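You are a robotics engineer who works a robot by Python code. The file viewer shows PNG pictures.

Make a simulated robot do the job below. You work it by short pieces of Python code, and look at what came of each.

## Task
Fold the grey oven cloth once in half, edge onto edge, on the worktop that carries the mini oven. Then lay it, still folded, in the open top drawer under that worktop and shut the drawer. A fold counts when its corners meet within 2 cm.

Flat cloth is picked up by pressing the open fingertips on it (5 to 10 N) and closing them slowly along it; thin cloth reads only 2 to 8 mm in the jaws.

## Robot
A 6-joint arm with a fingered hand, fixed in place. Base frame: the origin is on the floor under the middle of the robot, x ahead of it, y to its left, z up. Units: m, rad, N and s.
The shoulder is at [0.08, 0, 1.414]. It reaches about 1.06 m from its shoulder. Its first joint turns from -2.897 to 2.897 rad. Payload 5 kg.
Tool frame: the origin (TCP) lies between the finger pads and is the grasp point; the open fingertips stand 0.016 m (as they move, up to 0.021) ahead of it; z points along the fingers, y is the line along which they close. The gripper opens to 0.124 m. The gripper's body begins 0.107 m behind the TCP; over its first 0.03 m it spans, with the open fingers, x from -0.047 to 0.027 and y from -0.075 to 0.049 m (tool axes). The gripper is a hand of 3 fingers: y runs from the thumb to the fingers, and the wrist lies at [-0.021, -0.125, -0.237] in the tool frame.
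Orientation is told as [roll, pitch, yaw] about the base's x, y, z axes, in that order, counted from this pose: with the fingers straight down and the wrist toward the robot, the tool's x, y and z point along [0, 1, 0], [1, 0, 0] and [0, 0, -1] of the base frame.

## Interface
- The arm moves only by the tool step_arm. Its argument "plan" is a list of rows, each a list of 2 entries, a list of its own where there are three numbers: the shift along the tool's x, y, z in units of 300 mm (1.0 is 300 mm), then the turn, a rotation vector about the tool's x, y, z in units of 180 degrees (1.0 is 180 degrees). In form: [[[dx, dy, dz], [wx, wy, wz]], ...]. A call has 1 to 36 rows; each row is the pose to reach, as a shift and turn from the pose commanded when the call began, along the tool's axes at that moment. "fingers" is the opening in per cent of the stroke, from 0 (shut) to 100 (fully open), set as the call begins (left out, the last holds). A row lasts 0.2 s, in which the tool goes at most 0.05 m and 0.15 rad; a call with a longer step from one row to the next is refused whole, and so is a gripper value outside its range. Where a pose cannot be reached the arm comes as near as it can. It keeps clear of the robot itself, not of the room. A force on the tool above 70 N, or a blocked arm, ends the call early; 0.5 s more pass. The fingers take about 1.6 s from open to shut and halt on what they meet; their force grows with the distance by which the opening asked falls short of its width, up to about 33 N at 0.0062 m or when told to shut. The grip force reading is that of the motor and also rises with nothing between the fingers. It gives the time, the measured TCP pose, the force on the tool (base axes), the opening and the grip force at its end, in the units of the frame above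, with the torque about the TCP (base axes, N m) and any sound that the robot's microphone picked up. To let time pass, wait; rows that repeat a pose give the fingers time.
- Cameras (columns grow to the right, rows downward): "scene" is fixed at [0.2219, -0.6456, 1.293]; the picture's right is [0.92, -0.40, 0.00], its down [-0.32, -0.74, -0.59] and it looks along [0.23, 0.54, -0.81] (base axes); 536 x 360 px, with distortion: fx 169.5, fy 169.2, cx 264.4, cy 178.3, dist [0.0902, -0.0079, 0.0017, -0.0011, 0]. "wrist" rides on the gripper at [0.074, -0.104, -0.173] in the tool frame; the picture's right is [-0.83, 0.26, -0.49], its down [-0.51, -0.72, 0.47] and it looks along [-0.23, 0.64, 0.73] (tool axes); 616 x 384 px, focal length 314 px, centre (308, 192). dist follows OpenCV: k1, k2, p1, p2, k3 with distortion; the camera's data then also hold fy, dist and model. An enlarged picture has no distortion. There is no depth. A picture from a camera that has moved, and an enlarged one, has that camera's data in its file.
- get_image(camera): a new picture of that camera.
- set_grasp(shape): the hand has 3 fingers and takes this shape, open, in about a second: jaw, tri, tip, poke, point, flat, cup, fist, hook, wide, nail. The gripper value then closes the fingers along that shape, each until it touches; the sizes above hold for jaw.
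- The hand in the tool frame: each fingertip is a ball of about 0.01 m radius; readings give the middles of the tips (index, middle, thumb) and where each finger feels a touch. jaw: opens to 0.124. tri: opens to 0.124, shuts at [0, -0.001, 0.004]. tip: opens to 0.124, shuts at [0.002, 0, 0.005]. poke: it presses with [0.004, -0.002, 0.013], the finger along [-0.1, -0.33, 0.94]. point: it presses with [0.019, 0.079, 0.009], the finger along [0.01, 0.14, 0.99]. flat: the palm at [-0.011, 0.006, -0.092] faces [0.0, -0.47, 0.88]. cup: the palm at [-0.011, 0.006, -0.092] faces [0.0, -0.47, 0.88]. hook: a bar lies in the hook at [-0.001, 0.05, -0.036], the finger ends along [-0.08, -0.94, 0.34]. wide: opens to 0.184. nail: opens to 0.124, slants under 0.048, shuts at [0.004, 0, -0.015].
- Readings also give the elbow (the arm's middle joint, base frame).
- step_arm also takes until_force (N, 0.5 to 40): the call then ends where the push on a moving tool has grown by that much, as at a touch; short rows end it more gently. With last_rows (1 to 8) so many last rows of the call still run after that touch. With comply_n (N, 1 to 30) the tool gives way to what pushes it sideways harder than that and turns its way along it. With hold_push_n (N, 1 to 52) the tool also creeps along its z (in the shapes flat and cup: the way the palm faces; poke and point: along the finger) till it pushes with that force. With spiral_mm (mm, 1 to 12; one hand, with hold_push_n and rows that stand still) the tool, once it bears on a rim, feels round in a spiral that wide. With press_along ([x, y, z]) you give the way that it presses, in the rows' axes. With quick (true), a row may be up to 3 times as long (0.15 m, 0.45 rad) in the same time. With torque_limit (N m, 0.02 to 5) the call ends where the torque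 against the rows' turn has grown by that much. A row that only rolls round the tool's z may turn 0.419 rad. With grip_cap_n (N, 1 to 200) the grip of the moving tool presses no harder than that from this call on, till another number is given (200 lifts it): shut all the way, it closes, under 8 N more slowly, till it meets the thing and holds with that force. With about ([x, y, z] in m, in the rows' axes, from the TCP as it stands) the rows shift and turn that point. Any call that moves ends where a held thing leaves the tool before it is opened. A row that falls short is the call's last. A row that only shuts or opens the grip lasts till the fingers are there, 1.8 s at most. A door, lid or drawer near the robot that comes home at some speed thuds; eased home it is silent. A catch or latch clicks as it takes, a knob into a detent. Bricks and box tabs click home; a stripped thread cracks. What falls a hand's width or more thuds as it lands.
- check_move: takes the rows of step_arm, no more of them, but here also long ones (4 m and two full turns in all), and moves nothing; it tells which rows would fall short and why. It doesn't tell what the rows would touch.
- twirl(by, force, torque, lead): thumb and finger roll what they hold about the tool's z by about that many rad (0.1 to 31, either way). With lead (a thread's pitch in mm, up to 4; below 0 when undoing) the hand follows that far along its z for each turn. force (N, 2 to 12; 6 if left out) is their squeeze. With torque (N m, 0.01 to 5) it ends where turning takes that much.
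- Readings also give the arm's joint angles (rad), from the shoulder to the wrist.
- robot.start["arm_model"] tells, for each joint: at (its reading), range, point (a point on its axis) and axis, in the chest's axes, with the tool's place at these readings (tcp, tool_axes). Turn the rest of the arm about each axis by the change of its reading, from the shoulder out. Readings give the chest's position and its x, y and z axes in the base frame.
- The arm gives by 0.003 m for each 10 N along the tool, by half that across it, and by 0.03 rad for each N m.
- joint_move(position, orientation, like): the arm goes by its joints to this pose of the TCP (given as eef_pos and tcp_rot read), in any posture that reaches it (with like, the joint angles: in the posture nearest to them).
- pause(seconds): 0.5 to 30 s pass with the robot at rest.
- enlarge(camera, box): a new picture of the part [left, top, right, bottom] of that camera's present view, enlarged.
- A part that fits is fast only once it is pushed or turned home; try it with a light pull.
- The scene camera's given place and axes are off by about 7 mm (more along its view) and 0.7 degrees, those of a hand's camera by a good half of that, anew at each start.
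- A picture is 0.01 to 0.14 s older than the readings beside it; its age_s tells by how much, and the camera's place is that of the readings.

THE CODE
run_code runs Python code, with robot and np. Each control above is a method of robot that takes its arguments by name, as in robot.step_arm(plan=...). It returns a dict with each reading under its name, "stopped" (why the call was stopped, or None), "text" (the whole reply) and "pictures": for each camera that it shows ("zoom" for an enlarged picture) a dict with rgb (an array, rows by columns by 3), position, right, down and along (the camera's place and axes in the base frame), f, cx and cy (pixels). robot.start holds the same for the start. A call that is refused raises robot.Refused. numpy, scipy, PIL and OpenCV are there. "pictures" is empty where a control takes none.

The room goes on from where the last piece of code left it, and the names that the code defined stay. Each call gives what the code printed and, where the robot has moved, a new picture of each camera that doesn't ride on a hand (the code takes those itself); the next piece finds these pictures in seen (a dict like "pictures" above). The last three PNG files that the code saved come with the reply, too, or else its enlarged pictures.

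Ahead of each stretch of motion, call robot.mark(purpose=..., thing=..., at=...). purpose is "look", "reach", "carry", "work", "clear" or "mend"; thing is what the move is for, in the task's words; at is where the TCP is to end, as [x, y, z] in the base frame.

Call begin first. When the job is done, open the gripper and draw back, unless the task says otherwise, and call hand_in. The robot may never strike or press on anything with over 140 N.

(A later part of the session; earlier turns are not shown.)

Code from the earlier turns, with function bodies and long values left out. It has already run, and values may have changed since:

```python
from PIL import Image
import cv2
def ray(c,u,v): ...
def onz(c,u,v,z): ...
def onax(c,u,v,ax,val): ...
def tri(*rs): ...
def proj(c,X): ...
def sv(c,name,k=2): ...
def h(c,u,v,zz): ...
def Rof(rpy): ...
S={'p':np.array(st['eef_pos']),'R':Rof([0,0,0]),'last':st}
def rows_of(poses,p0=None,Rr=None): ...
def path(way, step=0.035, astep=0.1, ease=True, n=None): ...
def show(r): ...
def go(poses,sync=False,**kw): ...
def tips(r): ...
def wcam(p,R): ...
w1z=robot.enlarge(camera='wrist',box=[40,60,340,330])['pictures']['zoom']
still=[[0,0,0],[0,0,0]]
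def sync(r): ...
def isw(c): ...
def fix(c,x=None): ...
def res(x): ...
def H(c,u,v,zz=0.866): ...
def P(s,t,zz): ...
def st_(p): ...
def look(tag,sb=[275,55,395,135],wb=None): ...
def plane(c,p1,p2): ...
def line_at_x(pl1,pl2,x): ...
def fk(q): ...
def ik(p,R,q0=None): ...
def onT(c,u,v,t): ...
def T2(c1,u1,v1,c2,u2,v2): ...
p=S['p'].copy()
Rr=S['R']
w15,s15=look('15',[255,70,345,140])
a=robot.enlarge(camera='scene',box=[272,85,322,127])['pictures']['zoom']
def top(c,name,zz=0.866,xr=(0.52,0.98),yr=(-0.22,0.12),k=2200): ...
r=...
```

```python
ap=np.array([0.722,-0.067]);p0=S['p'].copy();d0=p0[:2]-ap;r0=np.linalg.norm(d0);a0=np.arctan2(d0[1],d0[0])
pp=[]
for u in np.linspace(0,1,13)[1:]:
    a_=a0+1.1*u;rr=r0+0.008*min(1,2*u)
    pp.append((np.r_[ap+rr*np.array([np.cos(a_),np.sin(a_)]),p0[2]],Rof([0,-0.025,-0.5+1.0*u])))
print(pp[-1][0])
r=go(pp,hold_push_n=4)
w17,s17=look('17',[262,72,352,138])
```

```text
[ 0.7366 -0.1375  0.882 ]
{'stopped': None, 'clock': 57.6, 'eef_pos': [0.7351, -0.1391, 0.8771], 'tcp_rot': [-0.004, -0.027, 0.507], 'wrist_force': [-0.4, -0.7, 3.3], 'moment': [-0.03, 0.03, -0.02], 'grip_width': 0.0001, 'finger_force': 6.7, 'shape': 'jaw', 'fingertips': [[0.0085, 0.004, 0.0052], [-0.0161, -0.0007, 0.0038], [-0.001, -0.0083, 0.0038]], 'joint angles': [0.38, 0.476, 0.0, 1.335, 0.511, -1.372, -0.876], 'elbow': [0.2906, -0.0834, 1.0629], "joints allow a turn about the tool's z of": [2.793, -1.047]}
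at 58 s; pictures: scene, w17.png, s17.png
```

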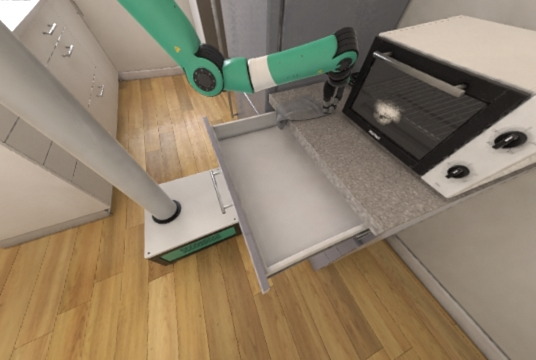

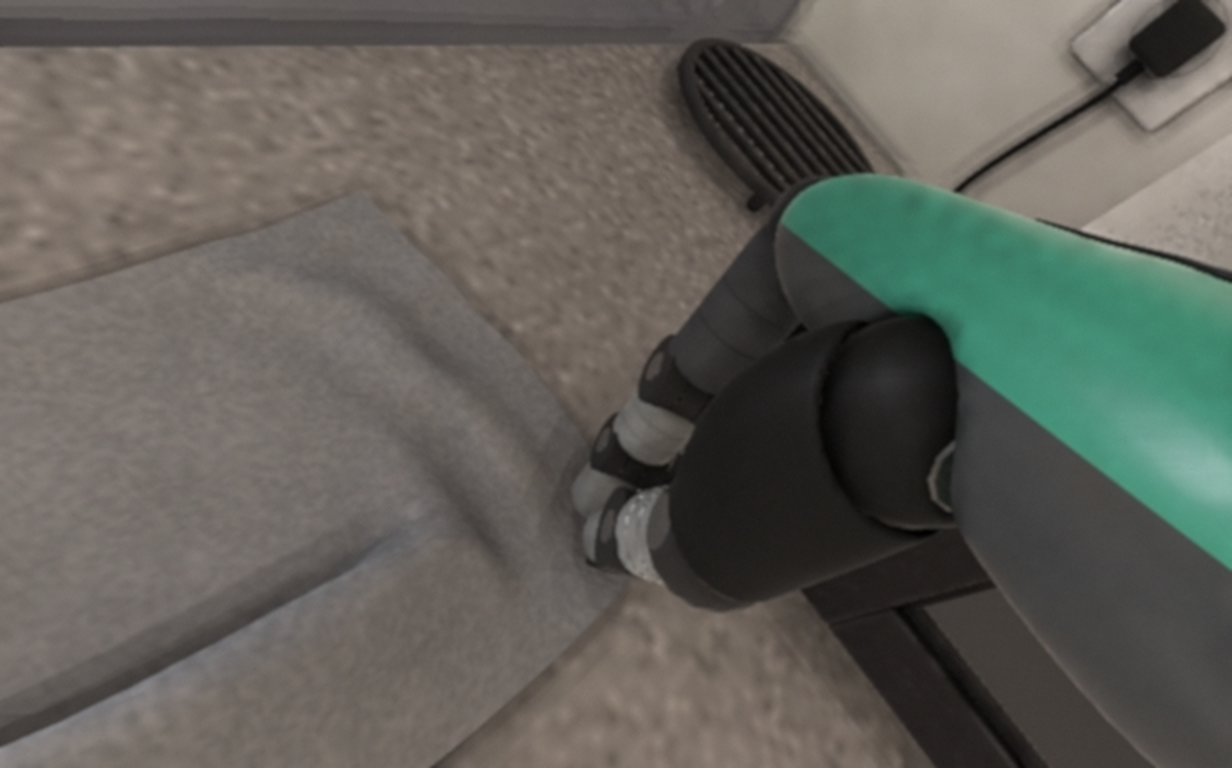

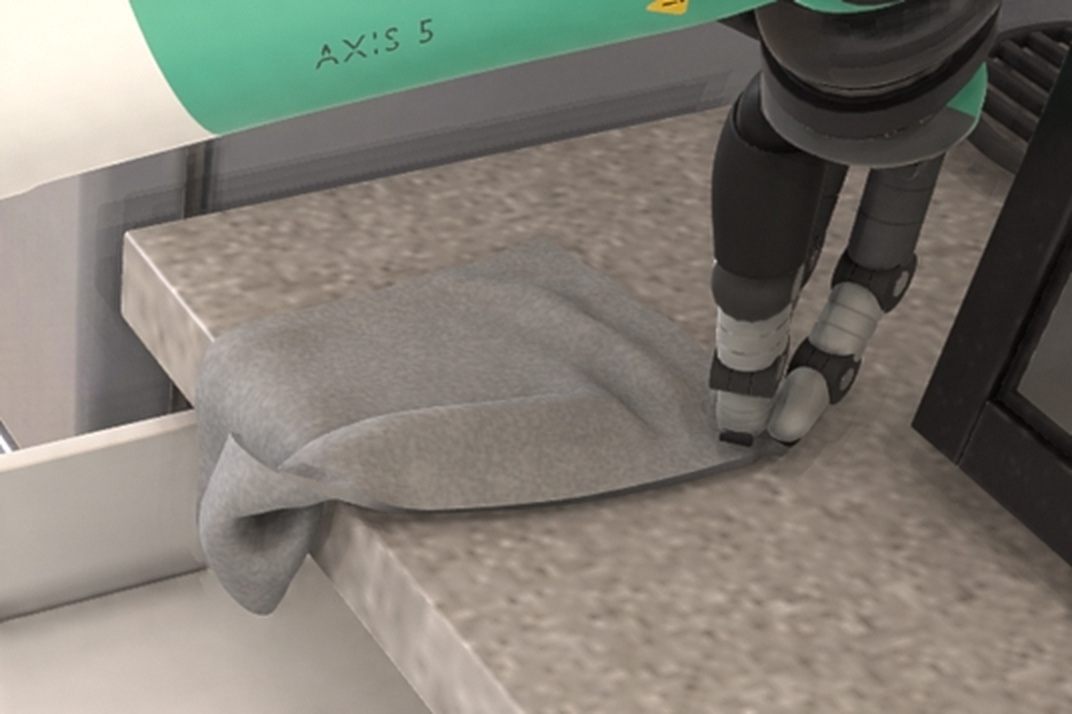

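```python
Image.fromarray(np.hstack([top(w17,None,xr=(0.52,0.82)),top(s17,None,xr=(0.52,0.82))])).save('t.png')
a=robot.enlarge(camera='scene',box=[268,98,313,134])['pictures']['zoom'];sv(a,'a.png')
```

```text
at 58 s; pictures: t.png, a.png
```

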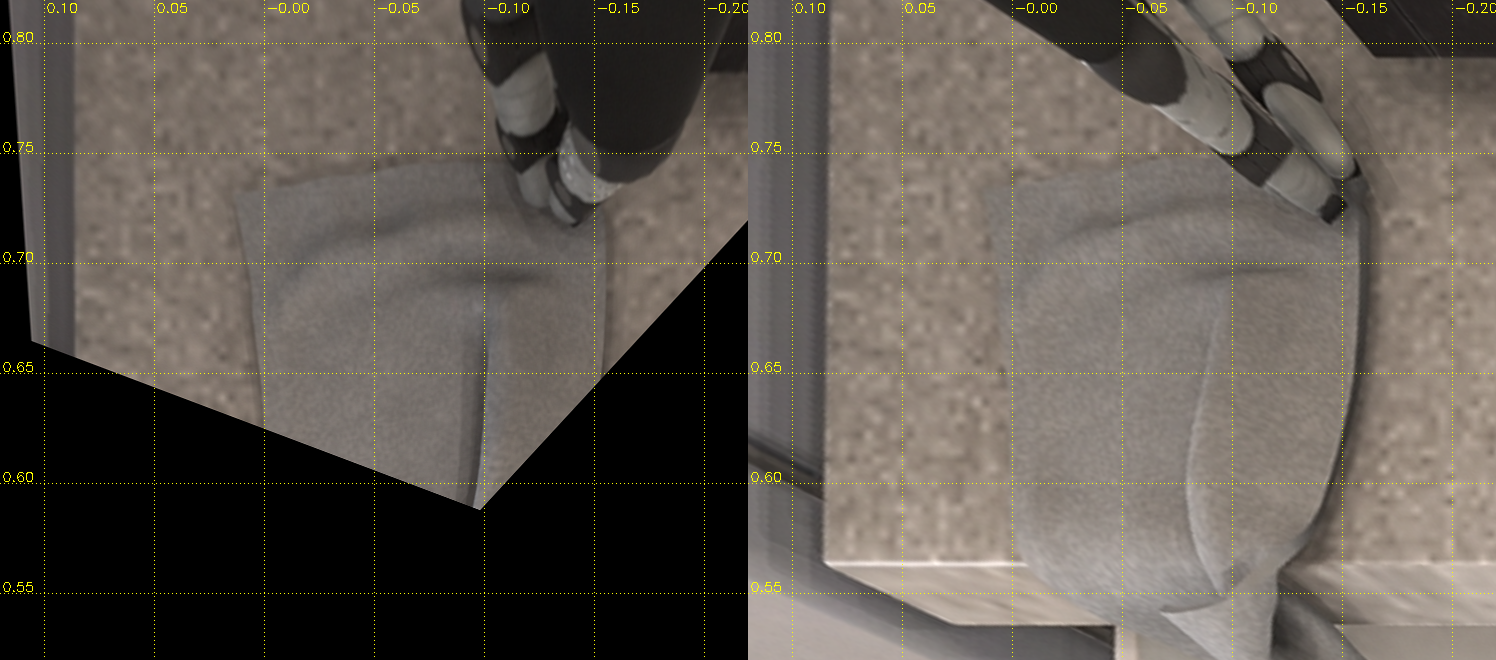

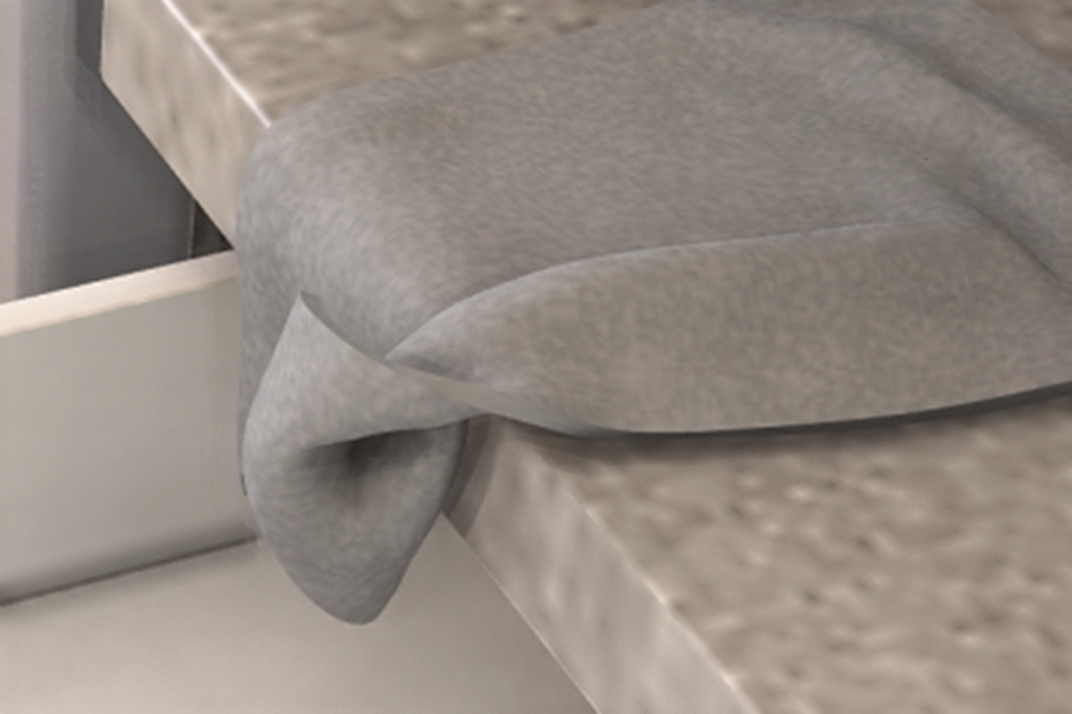

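```python
robot.mark(purpose='mend',thing='grey oven cloth',at=[0.60,-0.172,0.878])
p0=S['p'].copy()
r=go(path([(p0+[-0.004,0,0.018],Rof([0,-0.025,0.48])),([0.67,-0.135,0.912],Rof([0,-0.025,0.3])),([0.604,-0.127,0.90],Rof([0,-0.025,0.12])),([0.599,-0.126,0.884],Rof([0,-0.025,0.1]))],step=0.018,astep=0.1))
w18,s18=look('18',[265,90,325,134],[120,150,400,360])
print(tips(r))
```

```text
{'stopped': None, 'clock': 60.8, 'eef_pos': [0.5986, -0.1245, 0.8851], 'tcp_rot': [0.006, -0.027, 0.092], 'wrist_force': [0.3, 0.0, 0.5], 'moment': [0.0, -0.04, 0.02], 'grip_width': 0.0001, 'finger_force': 7.6, 'shape': 'jaw', 'fingertips': [[0.0079, 0.0048, 0.0059], [-0.0146, 0.0022, 0.0048], [-0.001, -0.0083, 0.0038]], 'joint angles': [0.387, 0.073, 0.0, 1.925, 0.3, -1.391, -0.44], 'elbow': [0.142, -0.0241, 1.0012], "joints allow a turn about the tool's z of": [1.92, -1.396]}
[[ 0.6028 -0.1161  0.8794]
 [ 0.6023 -0.1388  0.8803]
 [ 0.5905 -0.1262  0.8811]]
at 61 s; pictures: scene, w18.png, s18.png
```

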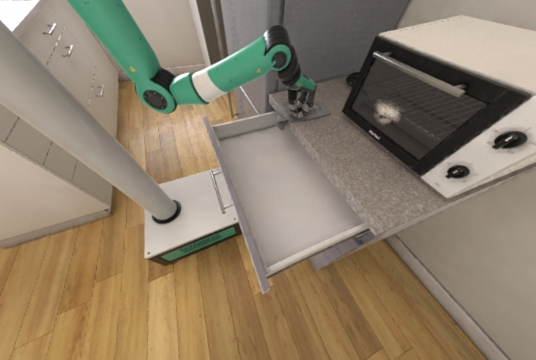

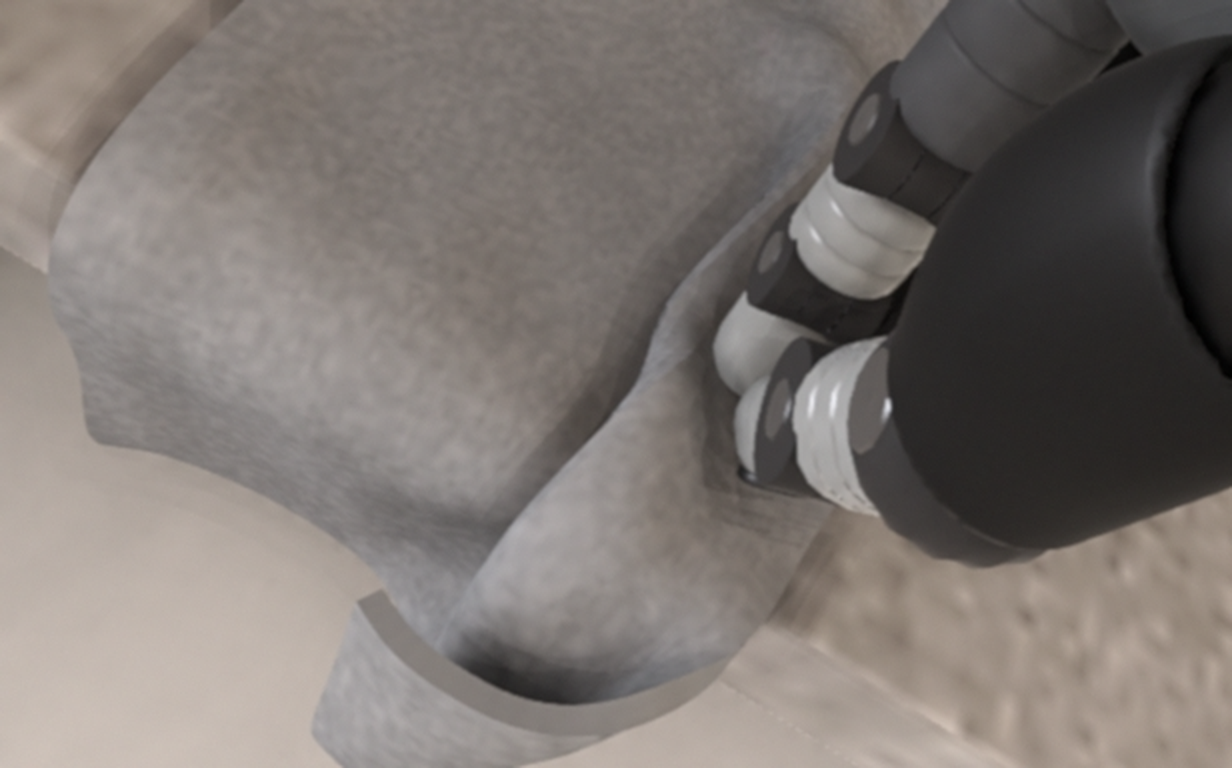

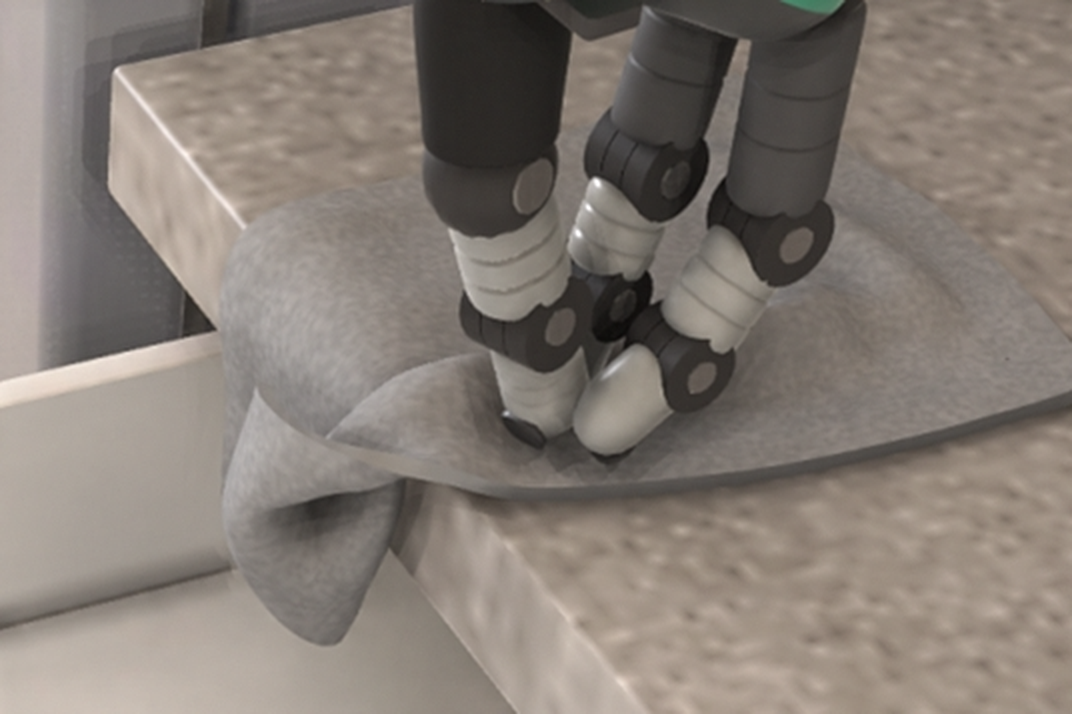

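```python
p0=S['p'].copy();Rr=S['R']
pp=[(p0+[0,0,-0.003],Rr),(p0+[0,-0.001,-0.004],Rr)]+[(p0+[0,-d,-0.004],Rof([0,-0.025,0.1+d*4])) for d in np.linspace(0.007,0.052,7)]
r=go(pp,hold_push_n=3.5)
w19,s19=look('19',[265,80,345,140],[60,120,420,384])
```

```text
{'stopped': None, 'clock': 63.0, 'eef_pos': [0.5976, -0.1766, 0.8782], 'tcp_rot': [0.0, -0.028, 0.309], 'wrist_force': [0.2, 0.2, 3.3], 'moment': [0.04, 0.04, -0.04], 'grip_width': 0.0001, 'finger_force': 7.4, 'shape': 'jaw', 'fingertips': [[0.0083, 0.0052, 0.0054], [-0.0146, 0.0022, 0.0048], [-0.001, -0.0083, 0.0038]], 'joint angles': [0.536, 0.169, 0.0, 1.787, 0.487, -1.48, -0.768], 'elbow': [0.1743, -0.054, 1.0087], "joints allow a turn about the tool's z of": [2.269, -1.222]}
at 64 s; pictures: scene, w19.png, s19.png
```

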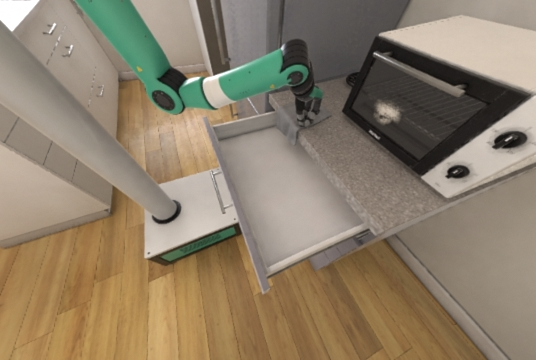

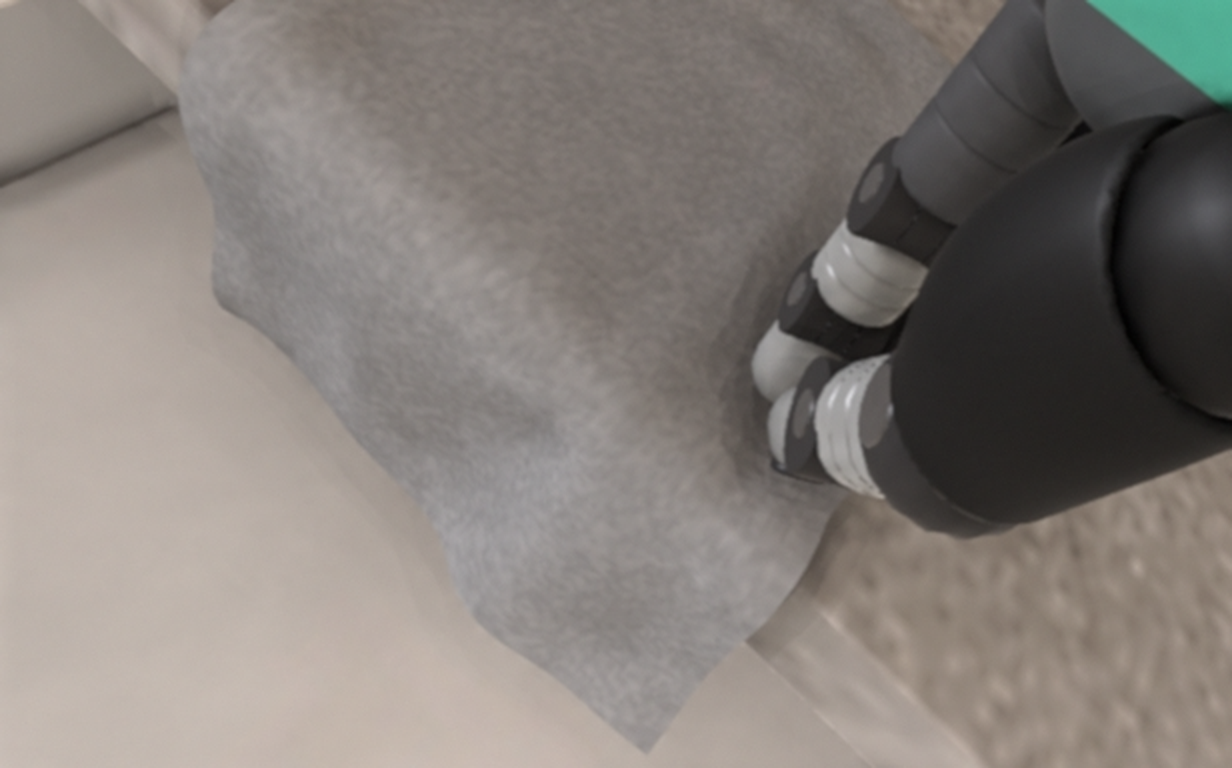

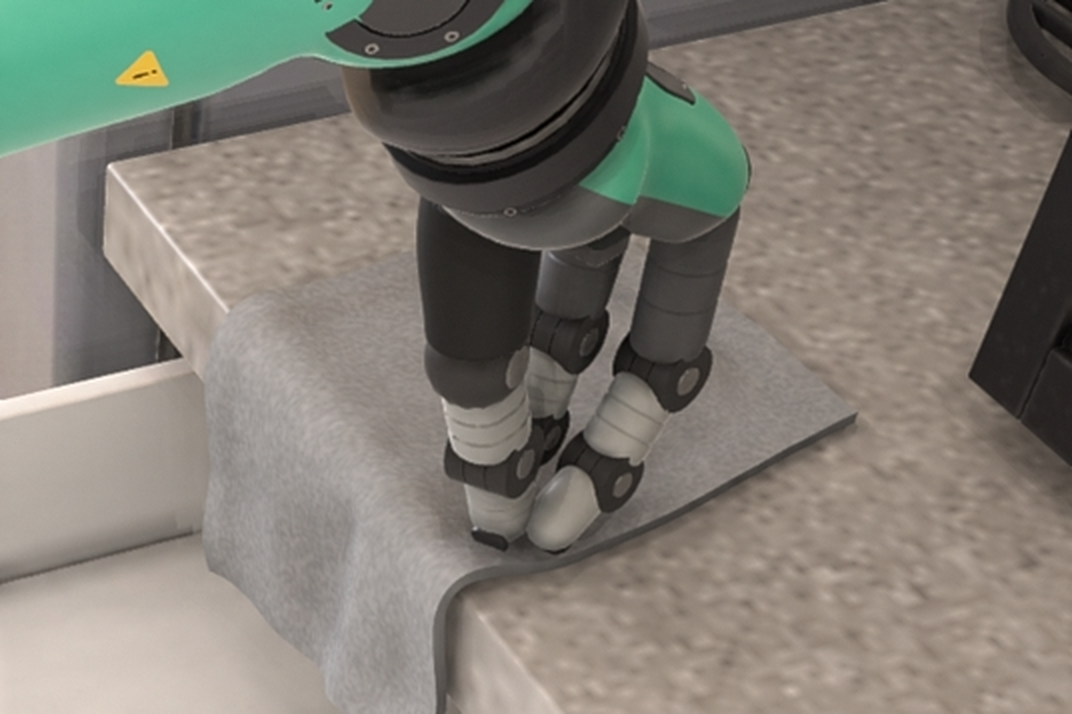

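```python
robot.mark(purpose='reach',thing='grey oven cloth',at=[0.615,-0.094,0.879])
p0=S['p'].copy()
r=go([(p0+[0,0,0.006],S['R']),(p0+[0,0.001,0.018],S['R'])]+[(p0+[0.002,0.008,0.034],Rof([0,-0.025,0.28])),(p0+[0.005,0.02,0.047],Rof([0,-0.025,0.24])),(p0+[0.008,0.034,0.052],Rof([0,-0.025,0.2]))],fingers=0)
w20,s20=look('20',[262,75,352,150])
Image.fromarray(np.hstack([top(w20,None,xr=(0.52,0.82)),top(s20,None,xr=(0.52,0.82))])).save('t.png')
```

```text
{'stopped': None, 'clock': 65.3, 'eef_pos': [0.6062, -0.1441, 0.9299], 'tcp_rot': [0.001, -0.02, 0.198], 'wrist_force': [0.2, 0.8, 0.2], 'moment': [0.04, 0.01, 0.01], 'grip_width': 0.0001, 'finger_force': 7.7, 'shape': 'jaw', 'fingertips': [[0.0096, 0.0055, 0.0055], [-0.0165, 0.0032, 0.004], [-0.0013, -0.0061, 0.0029]], 'joint angles': [0.44, 0.169, 0.0, 1.937, 0.377, -1.545, -0.538], 'elbow': [0.1803, -0.0451, 1.0127], "joints allow a turn about the tool's z of": [1.92, -1.047]}
at 66 s; pictures: scene, w20.png, s20.png, t.png
```

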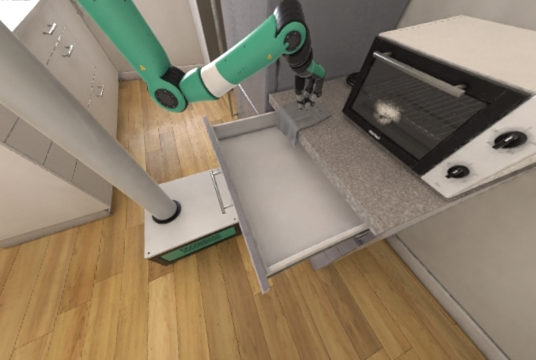

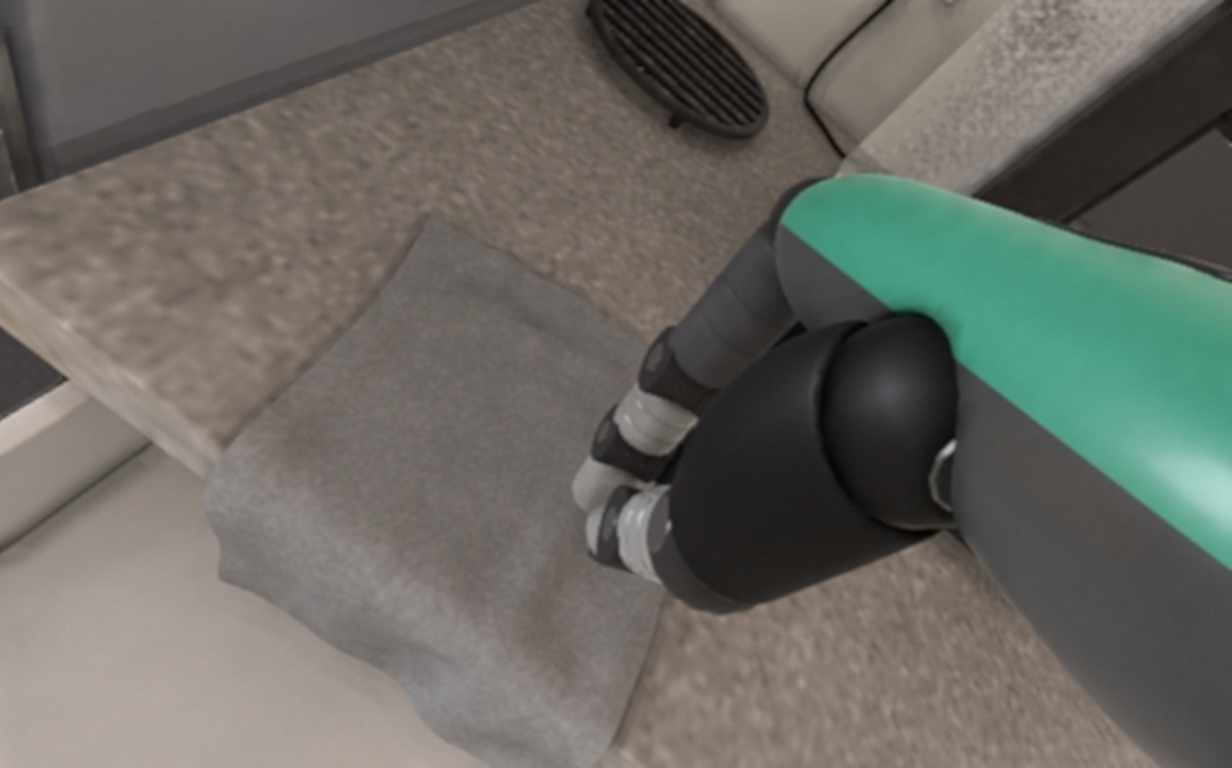

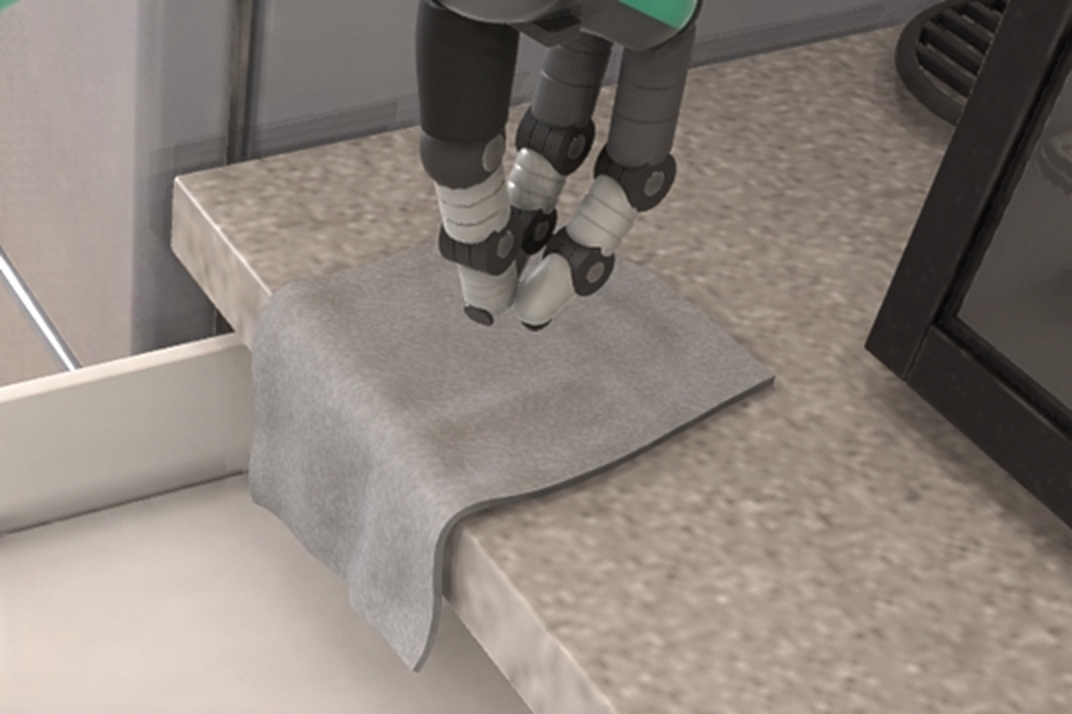

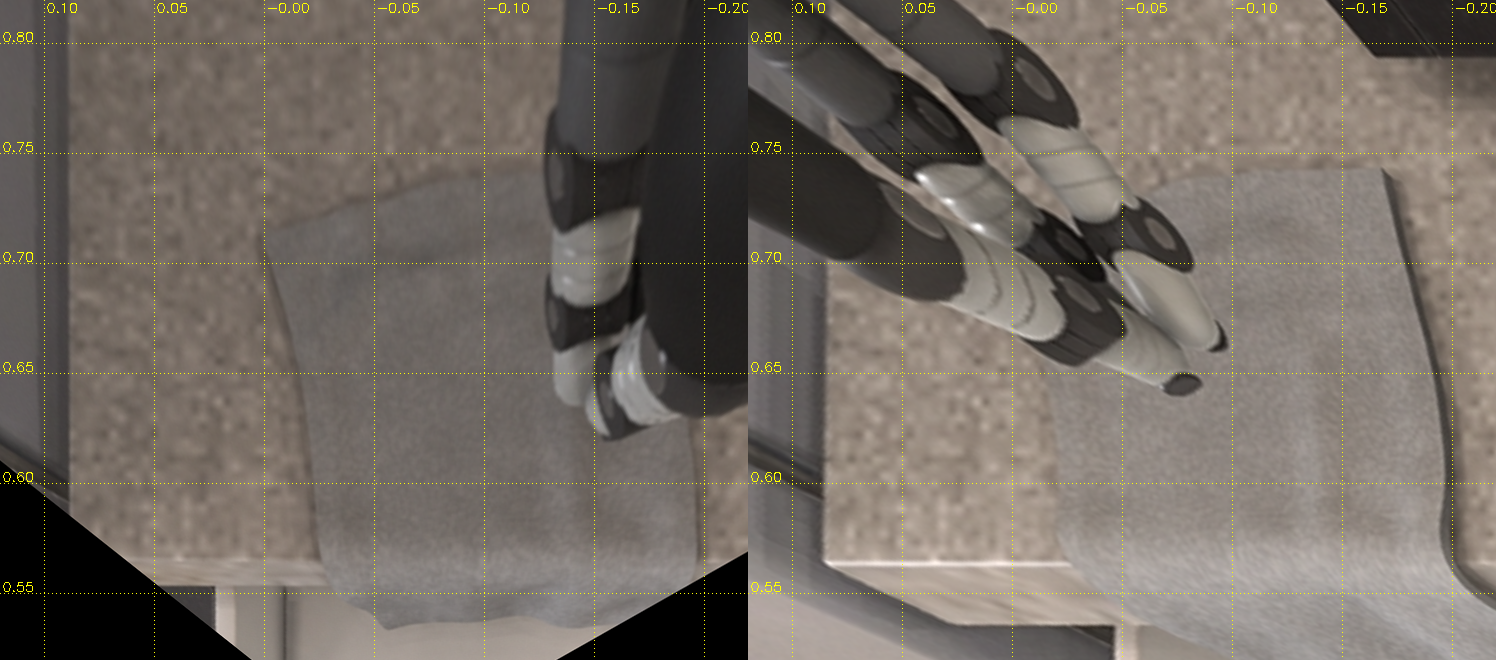

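```python
print('C',T2(s20,417,668,w19,648,752),'D',T2(s20,254,500,w20,222,578),T2(s20,254,500,w19,216,298))
print('kink',T2(s20,351,603,w19,473,615))
print('A',H(w20,432,213),'B',H(s20,774,376),'mid far',H(w20,580,292),H(s20,655,272))
print('left edge',[H(w20,*q) for q in ((380,293),(330,350),(270,405),(225,450))])
print('right edge',[H(s20,*q) for q in ((700,415),(620,460),(540,490),(470,505))])
# original outline for reference
print('orig far',[st_(H(w1z,*q)) for q in ((542,83),(620,110),(700,151),(780,200),(859,248))])
print('orig near',[st_(H(w1z,*q)) for q in ((208,585),(340,625),(470,673),(600,708),(733,752))])
```

```text
C (array([ 0.546 , -0.2105,  0.7966]), 0.0056) D (array([ 0.5561, -0.0403,  0.7618]), 0.0005) (array([ 0.5568, -0.0414,  0.7625]), 0.0006)
kink (array([ 0.5426, -0.1559,  0.7907]), 0.0056)
A [0.7151 0.0013 0.866 ] B [ 0.7432 -0.1685  0.866 ] mid far [ 0.7413 -0.0791  0.866 ] [ 0.7401 -0.0785  0.866 ]
left edge [array([ 0.6569, -0.0151,  0.866 ]), array([ 0.6197, -0.0213,  0.866 ]), array([ 0.5871, -0.0237,  0.866 ]), array([ 0.5652, -0.0262,  0.866 ])]
right edge [array([ 0.6965, -0.1799,  0.866 ]), array([ 0.6472, -0.1933,  0.866 ]), array([ 0.6055, -0.1976,  0.866 ]), array([ 0.5737, -0.195 ,  0.866 ])]
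orig far [array([0.2343, 0.0853, 0.866 ]), array([0.2435, 0.05  , 0.866 ]), array([0.245, 0.008, 0.866]), array([ 0.2413, -0.0381,  0.866 ]), array([ 0.2377, -0.0861,  0.866 ])]
orig near [array([-0.0196,  0.0848,  0.866 ]), array([-0.0191,  0.0477,  0.866 ]), array([-0.021 ,  0.0067,  0.866 ]), array([-0.0191, -0.0365,  0.866 ]), array([-0.0196, -0.0863,  0.866 ])]
at 66 s; pictures: none, as the robot has not moved
```

```python
yaw=0.175;eL=np.array([np.cos(yaw),np.sin(yaw),0]);eW=np.array([-np.sin(yaw),np.cos(yaw),0])
Rg=Rof([0,-0.03,yaw])
r=go(path([([0.603,-0.113,0.91],Rg),([0.602,-0.1055,0.882],Rg)],step=0.012),fingers=40)
w21,s21=look('21',[262,75,352,150],[60,60,420,384])
print(tips(r))
```

```text
{'stopped': None, 'clock': 69.1, 'eef_pos': [0.6029, -0.1068, 0.8809], 'tcp_rot': [-0.005, -0.027, 0.172], 'wrist_force': [0.0, 0.0, 0.6], 'moment': [-0.02, 0.0, 0.0], 'grip_width': 0.0481, 'finger_force': 0.1, 'shape': 'jaw', 'fingertips': [[0.0087, 0.0351, 0.0051], [-0.0143, 0.0333, 0.0052], [0.0003, -0.0359, 0.0031]], 'joint angles': [0.36, 0.079, 0.0, 1.908, 0.325, -1.393, -0.492], 'elbow': [0.145, -0.0251, 1.0018], "joints allow a turn about the tool's z of": [1.92, -1.396]}
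[[ 0.6361 -0.0922  0.8767]
 [ 0.6383 -0.1152  0.8767]
 [ 0.5676 -0.1126  0.8768]]
at 70 s; pictures: scene, w21.png, s21.png
```

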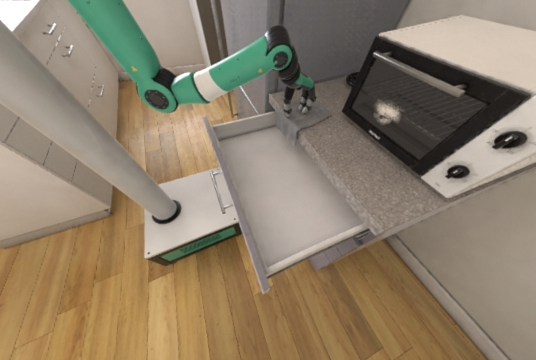

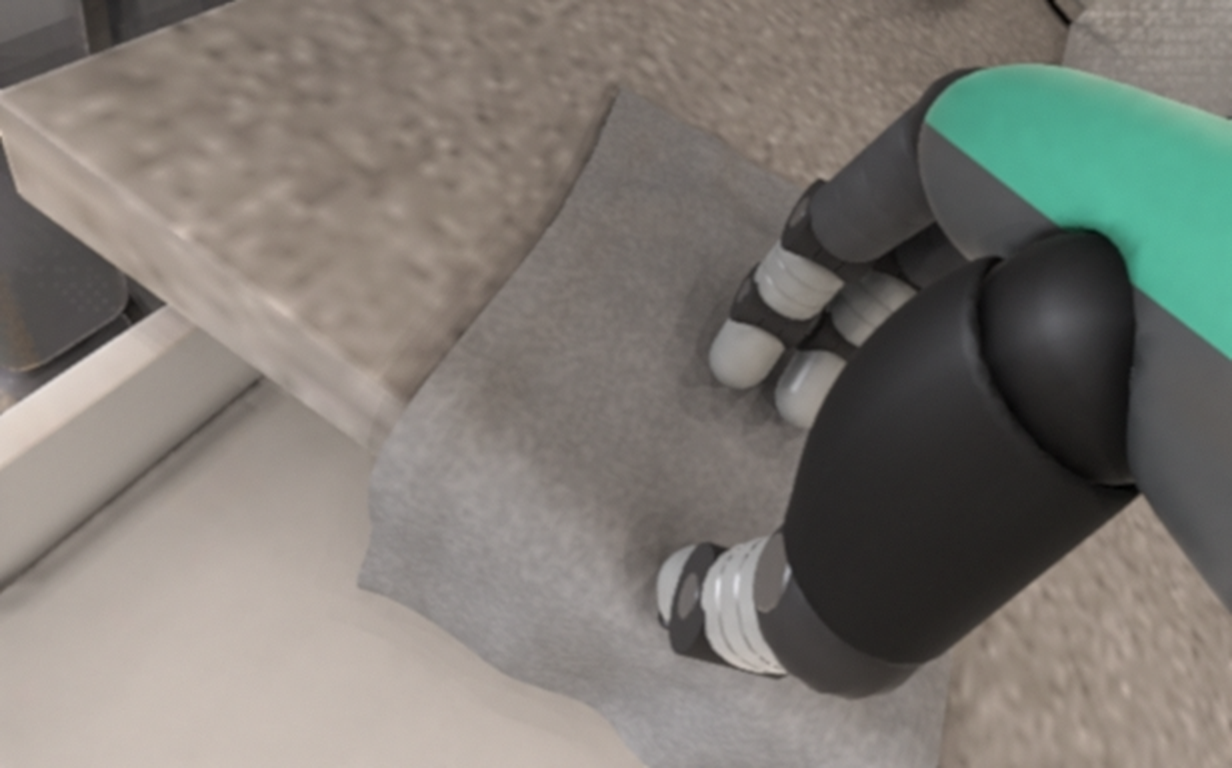

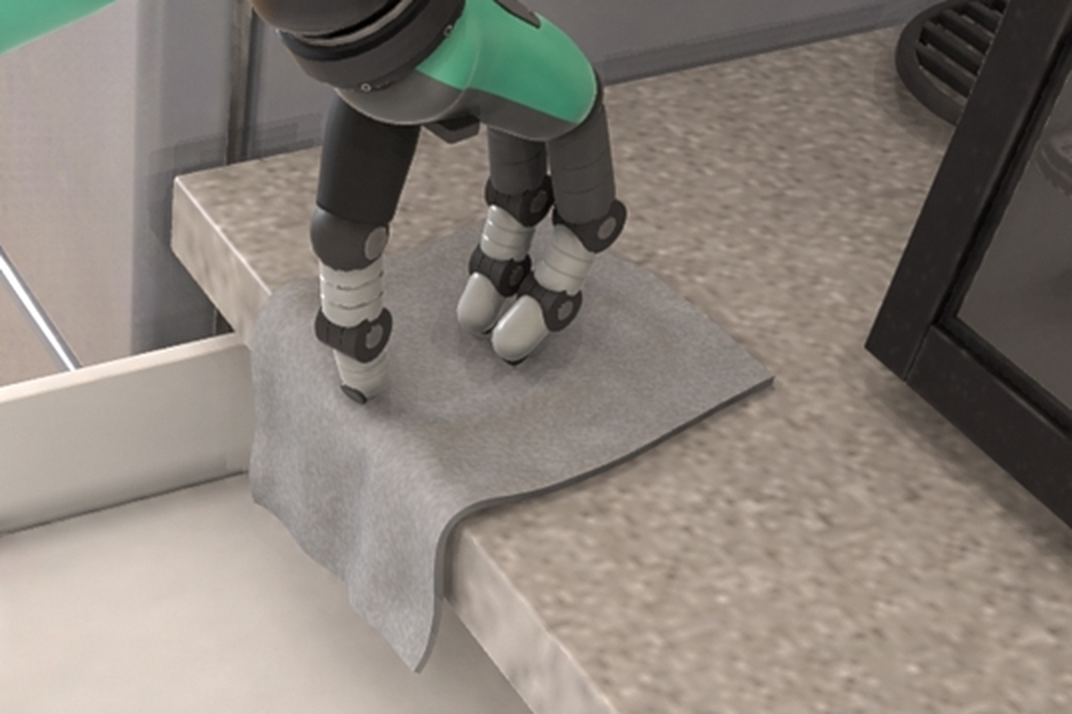

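```python
robot.mark(purpose='work',thing='grey oven cloth',at=[0.632,-0.10,0.878])
p0=S['p'].copy();Rr=S['R']
r=go([(p0+[0,0,-0.003],Rr),(p0+[0,0,-0.0045],Rr),(p0+[0,0,-0.0045]+0.002*eL,Rr),(p0+[0,0,-0.0045]+0.006*eL,Rr)],hold_push_n=7)
p0=S['p'].copy();Rr=S['R']
r=go([(p0+d*eL,Rr) for d in (0.004,0.008,0.012,0.016,0.02,0.022,0.022,0.022)],hold_push_n=7,fingers=0,grip_cap_n=7.5)
w22,s22=look('22',[262,75,352,150],[60,60,420,384])
print(tips(r))
```

```text
{'stopped': None, 'clock': 70.8, 'eef_pos': [0.61, -0.1068, 0.8787], 'tcp_rot': [0.001, -0.023, 0.17], 'wrist_force': [-2.6, -0.8, 7.6], 'moment': [-0.04, 0.23, -0.08], 'grip_width': 0.0499, 'finger_force': 0.0, 'shape': 'jaw', 'fingertips': [[0.0081, 0.0336, 0.0049], [-0.0143, 0.0333, 0.0052], [0.0004, -0.0373, 0.003]], 'joint angles': [0.353, 0.093, 0.0, 1.883, 0.321, -1.386, -0.487], 'elbow': [0.1544, -0.0266, 1.0046], "joints allow a turn about the tool's z of": [1.92, -1.396]}
{'stopped': None, 'clock': 73.0, 'eef_pos': [0.6315, -0.1025, 0.878], 'tcp_rot': [0.001, -0.025, 0.17], 'wrist_force': [-0.8, 1.0, 7.4], 'mean force': [-0.62, 0.18, 6.88], 'moment': [-0.08, 0.15, 0.02], 'grip_width': 0.0128, 'finger_force': 2.3, 'shape': 'jaw', 'fingertips': [[0.0078, 0.0017, 0.0046], [-0.0152, 0.0051, 0.0049], [-0.001, -0.036, 0.0036]], 'joint angles': [0.328, 0.136, 0.0, 1.829, 0.309, -1.367, -0.469], 'elbow': [0.168, -0.0319, 1.0057], "joints allow a turn about the tool's z of": [2.094, -1.571]}
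[[ 0.632  -0.0945  0.8735]
 [ 0.6392 -0.1166  0.8732]
 [ 0.5963 -0.1096  0.8735]]
at 74 s; pictures: scene, w22.png, s22.png
```

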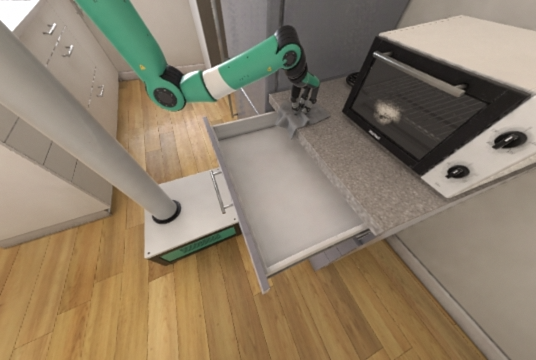

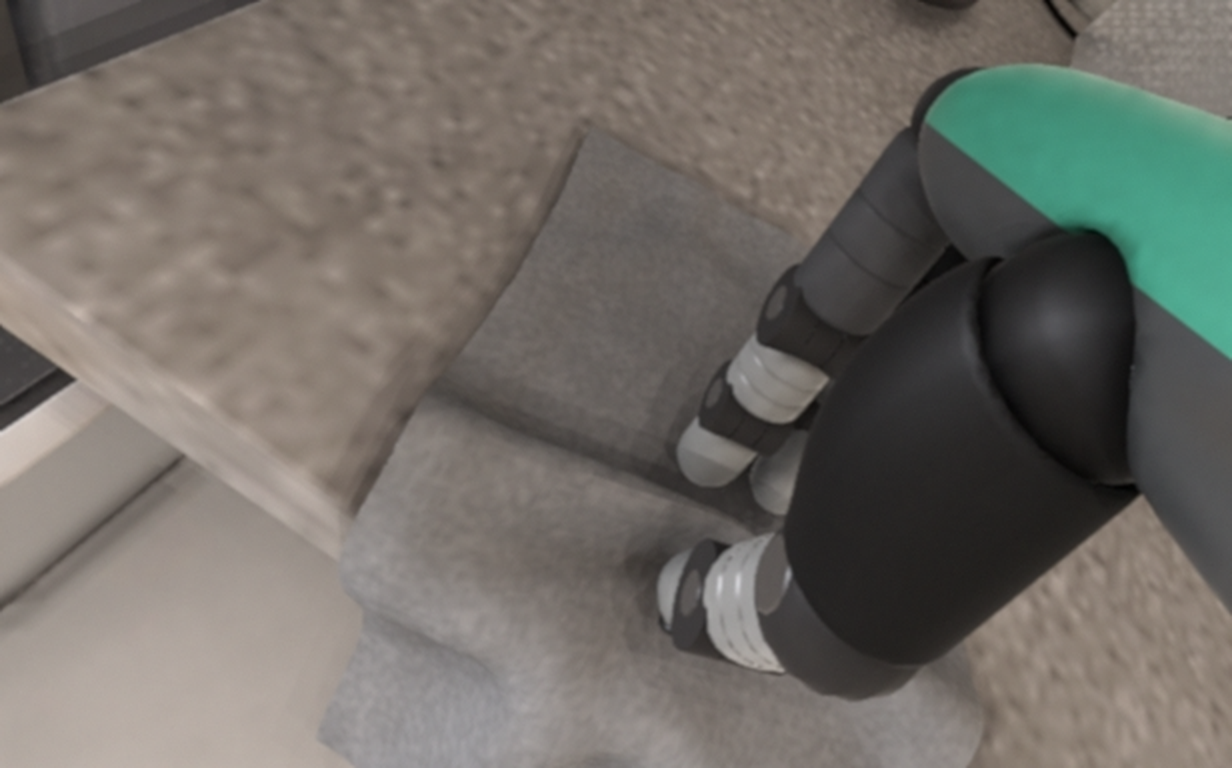

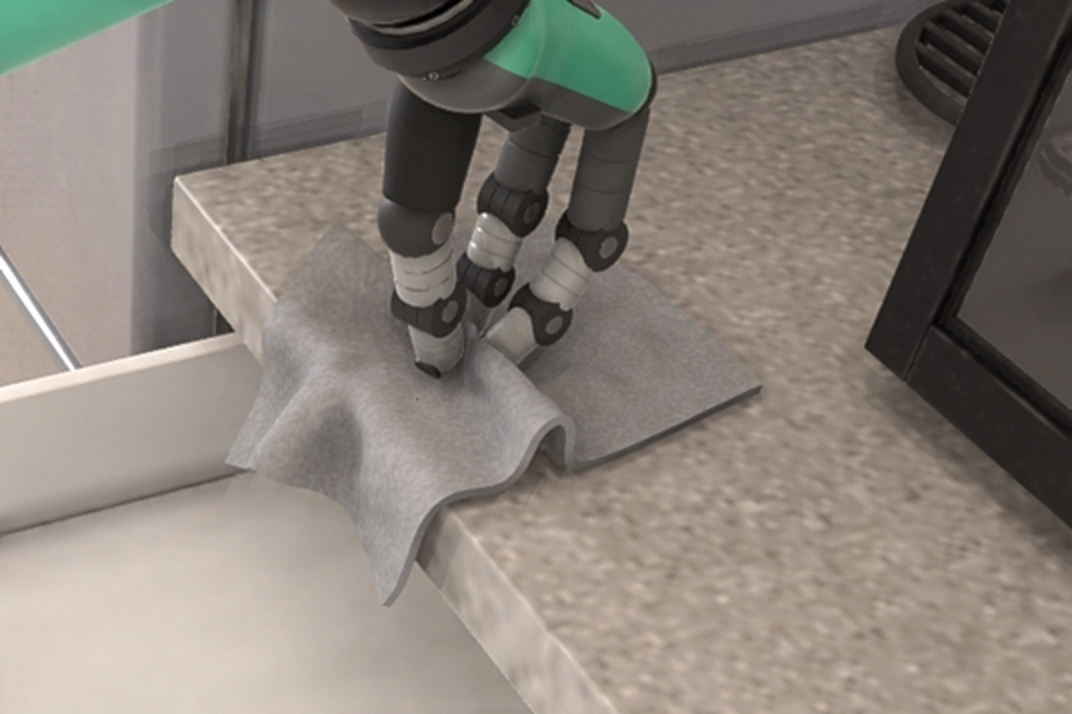

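```python
r=robot.step_arm(plan=[still]*4,hold_push_n=4.5,fingers=0,grip_cap_n=13);sync(r)
w23,s23=look('23',[272,82,337,130],[150,170,400,340])
print(tips(r))
```

```text
{'stopped': None, 'clock': 75.8, 'eef_pos': [0.6307, -0.1014, 0.8777], 'tcp_rot': [0.002, -0.026, 0.169], 'wrist_force': [-0.8, -0.3, 5.6], 'mean force': [-0.72, 0.04, 4.74], 'moment': [0.0, 0.1, 0.01], 'grip_width': 0.0006, 'finger_force': 13.2, 'shape': 'jaw', 'fingertips': [[0.0078, -0.0012, 0.004], [-0.016, -0.0016, 0.0033], [-0.0004, -0.0224, 0.0035]], 'joint angles': [0.328, 0.134, 0.0, 1.827, 0.311, -1.363, -0.469], 'elbow': [0.168, -0.0319, 1.0057], "joints allow a turn about the tool's z of": [2.094, -1.571]}
[[ 0.6283 -0.0939  0.8737]
 [ 0.6319 -0.1174  0.8743]
 [ 0.6088 -0.1055  0.8736]]
at 76 s; pictures: scene, w23.png, s23.png
```

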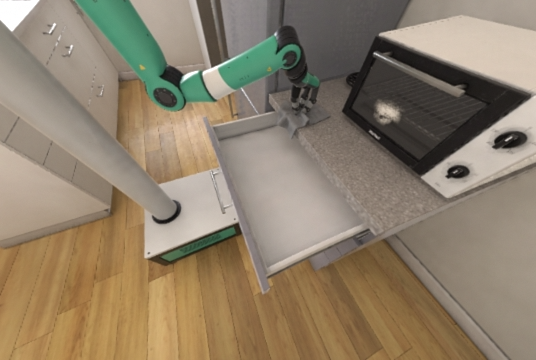

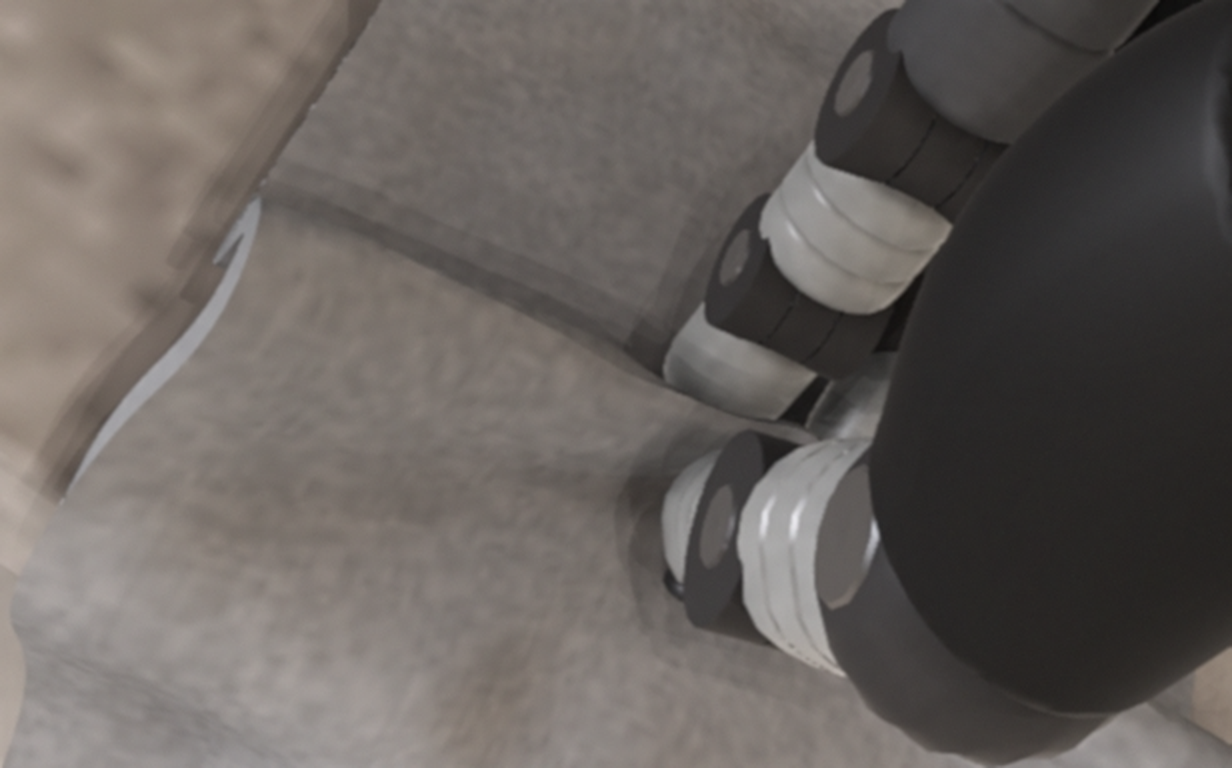

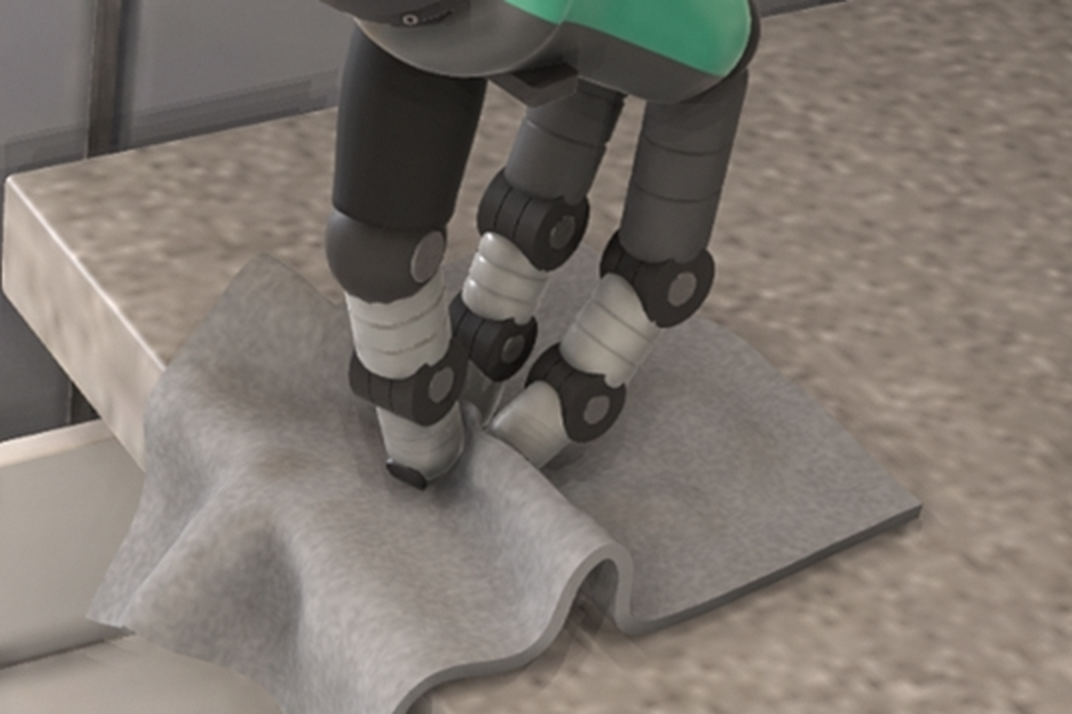

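```python
print('B',H(s23,921,507),'base',H(s23,630,628,0.866))
yaw=0.19;eL=np.array([np.cos(yaw),np.sin(yaw),0]);eW=np.array([-np.sin(yaw),np.cos(yaw),0])
M0=np.array([S['p'][0],S['p'][1],0.0])
robot.mark(purpose='work',thing='grey oven cloth',at=P(0.235,0,0.884).tolist())
Rf=Rof([0,-0.02,0.18])
r=go(path([(P(0.008,0,0.90),Rf),(P(0.04,0,0.921),Rf),(P(0.085,0,0.927),Rf),(P(0.125,0,0.928),Rf)],step=0.013),fingers=0,grip_cap_n=11)
w24,s24=look('24',[272,72,352,130],[60,120,420,384])
```

```text
B [ 0.7318 -0.1737  0.866 ] base [ 0.6269 -0.1892  0.866 ]
{'stopped': None, 'clock': 79.1, 'eef_pos': [0.7546, -0.0768, 0.9261], 'tcp_rot': [0.003, -0.026, 0.18], 'wrist_force': [-0.3, 0.0, -0.8], 'moment': [0.0, -0.01, -0.02], 'grip_width': 0.0002, 'finger_force': 10.8, 'shape': 'jaw', 'fingertips': [[0.0096, 0.0014, 0.004], [-0.016, -0.0017, 0.0031], [0.0007, -0.0214, 0.0037]], 'joint angles': [0.218, 0.431, 0.0, 1.541, 0.251, -1.347, -0.374], 'elbow': [0.2836, -0.0422, 1.0543], "joints allow a turn about the tool's z of": [2.443, -1.571]}
at 79 s; pictures: scene, w24.png, s24.png
```

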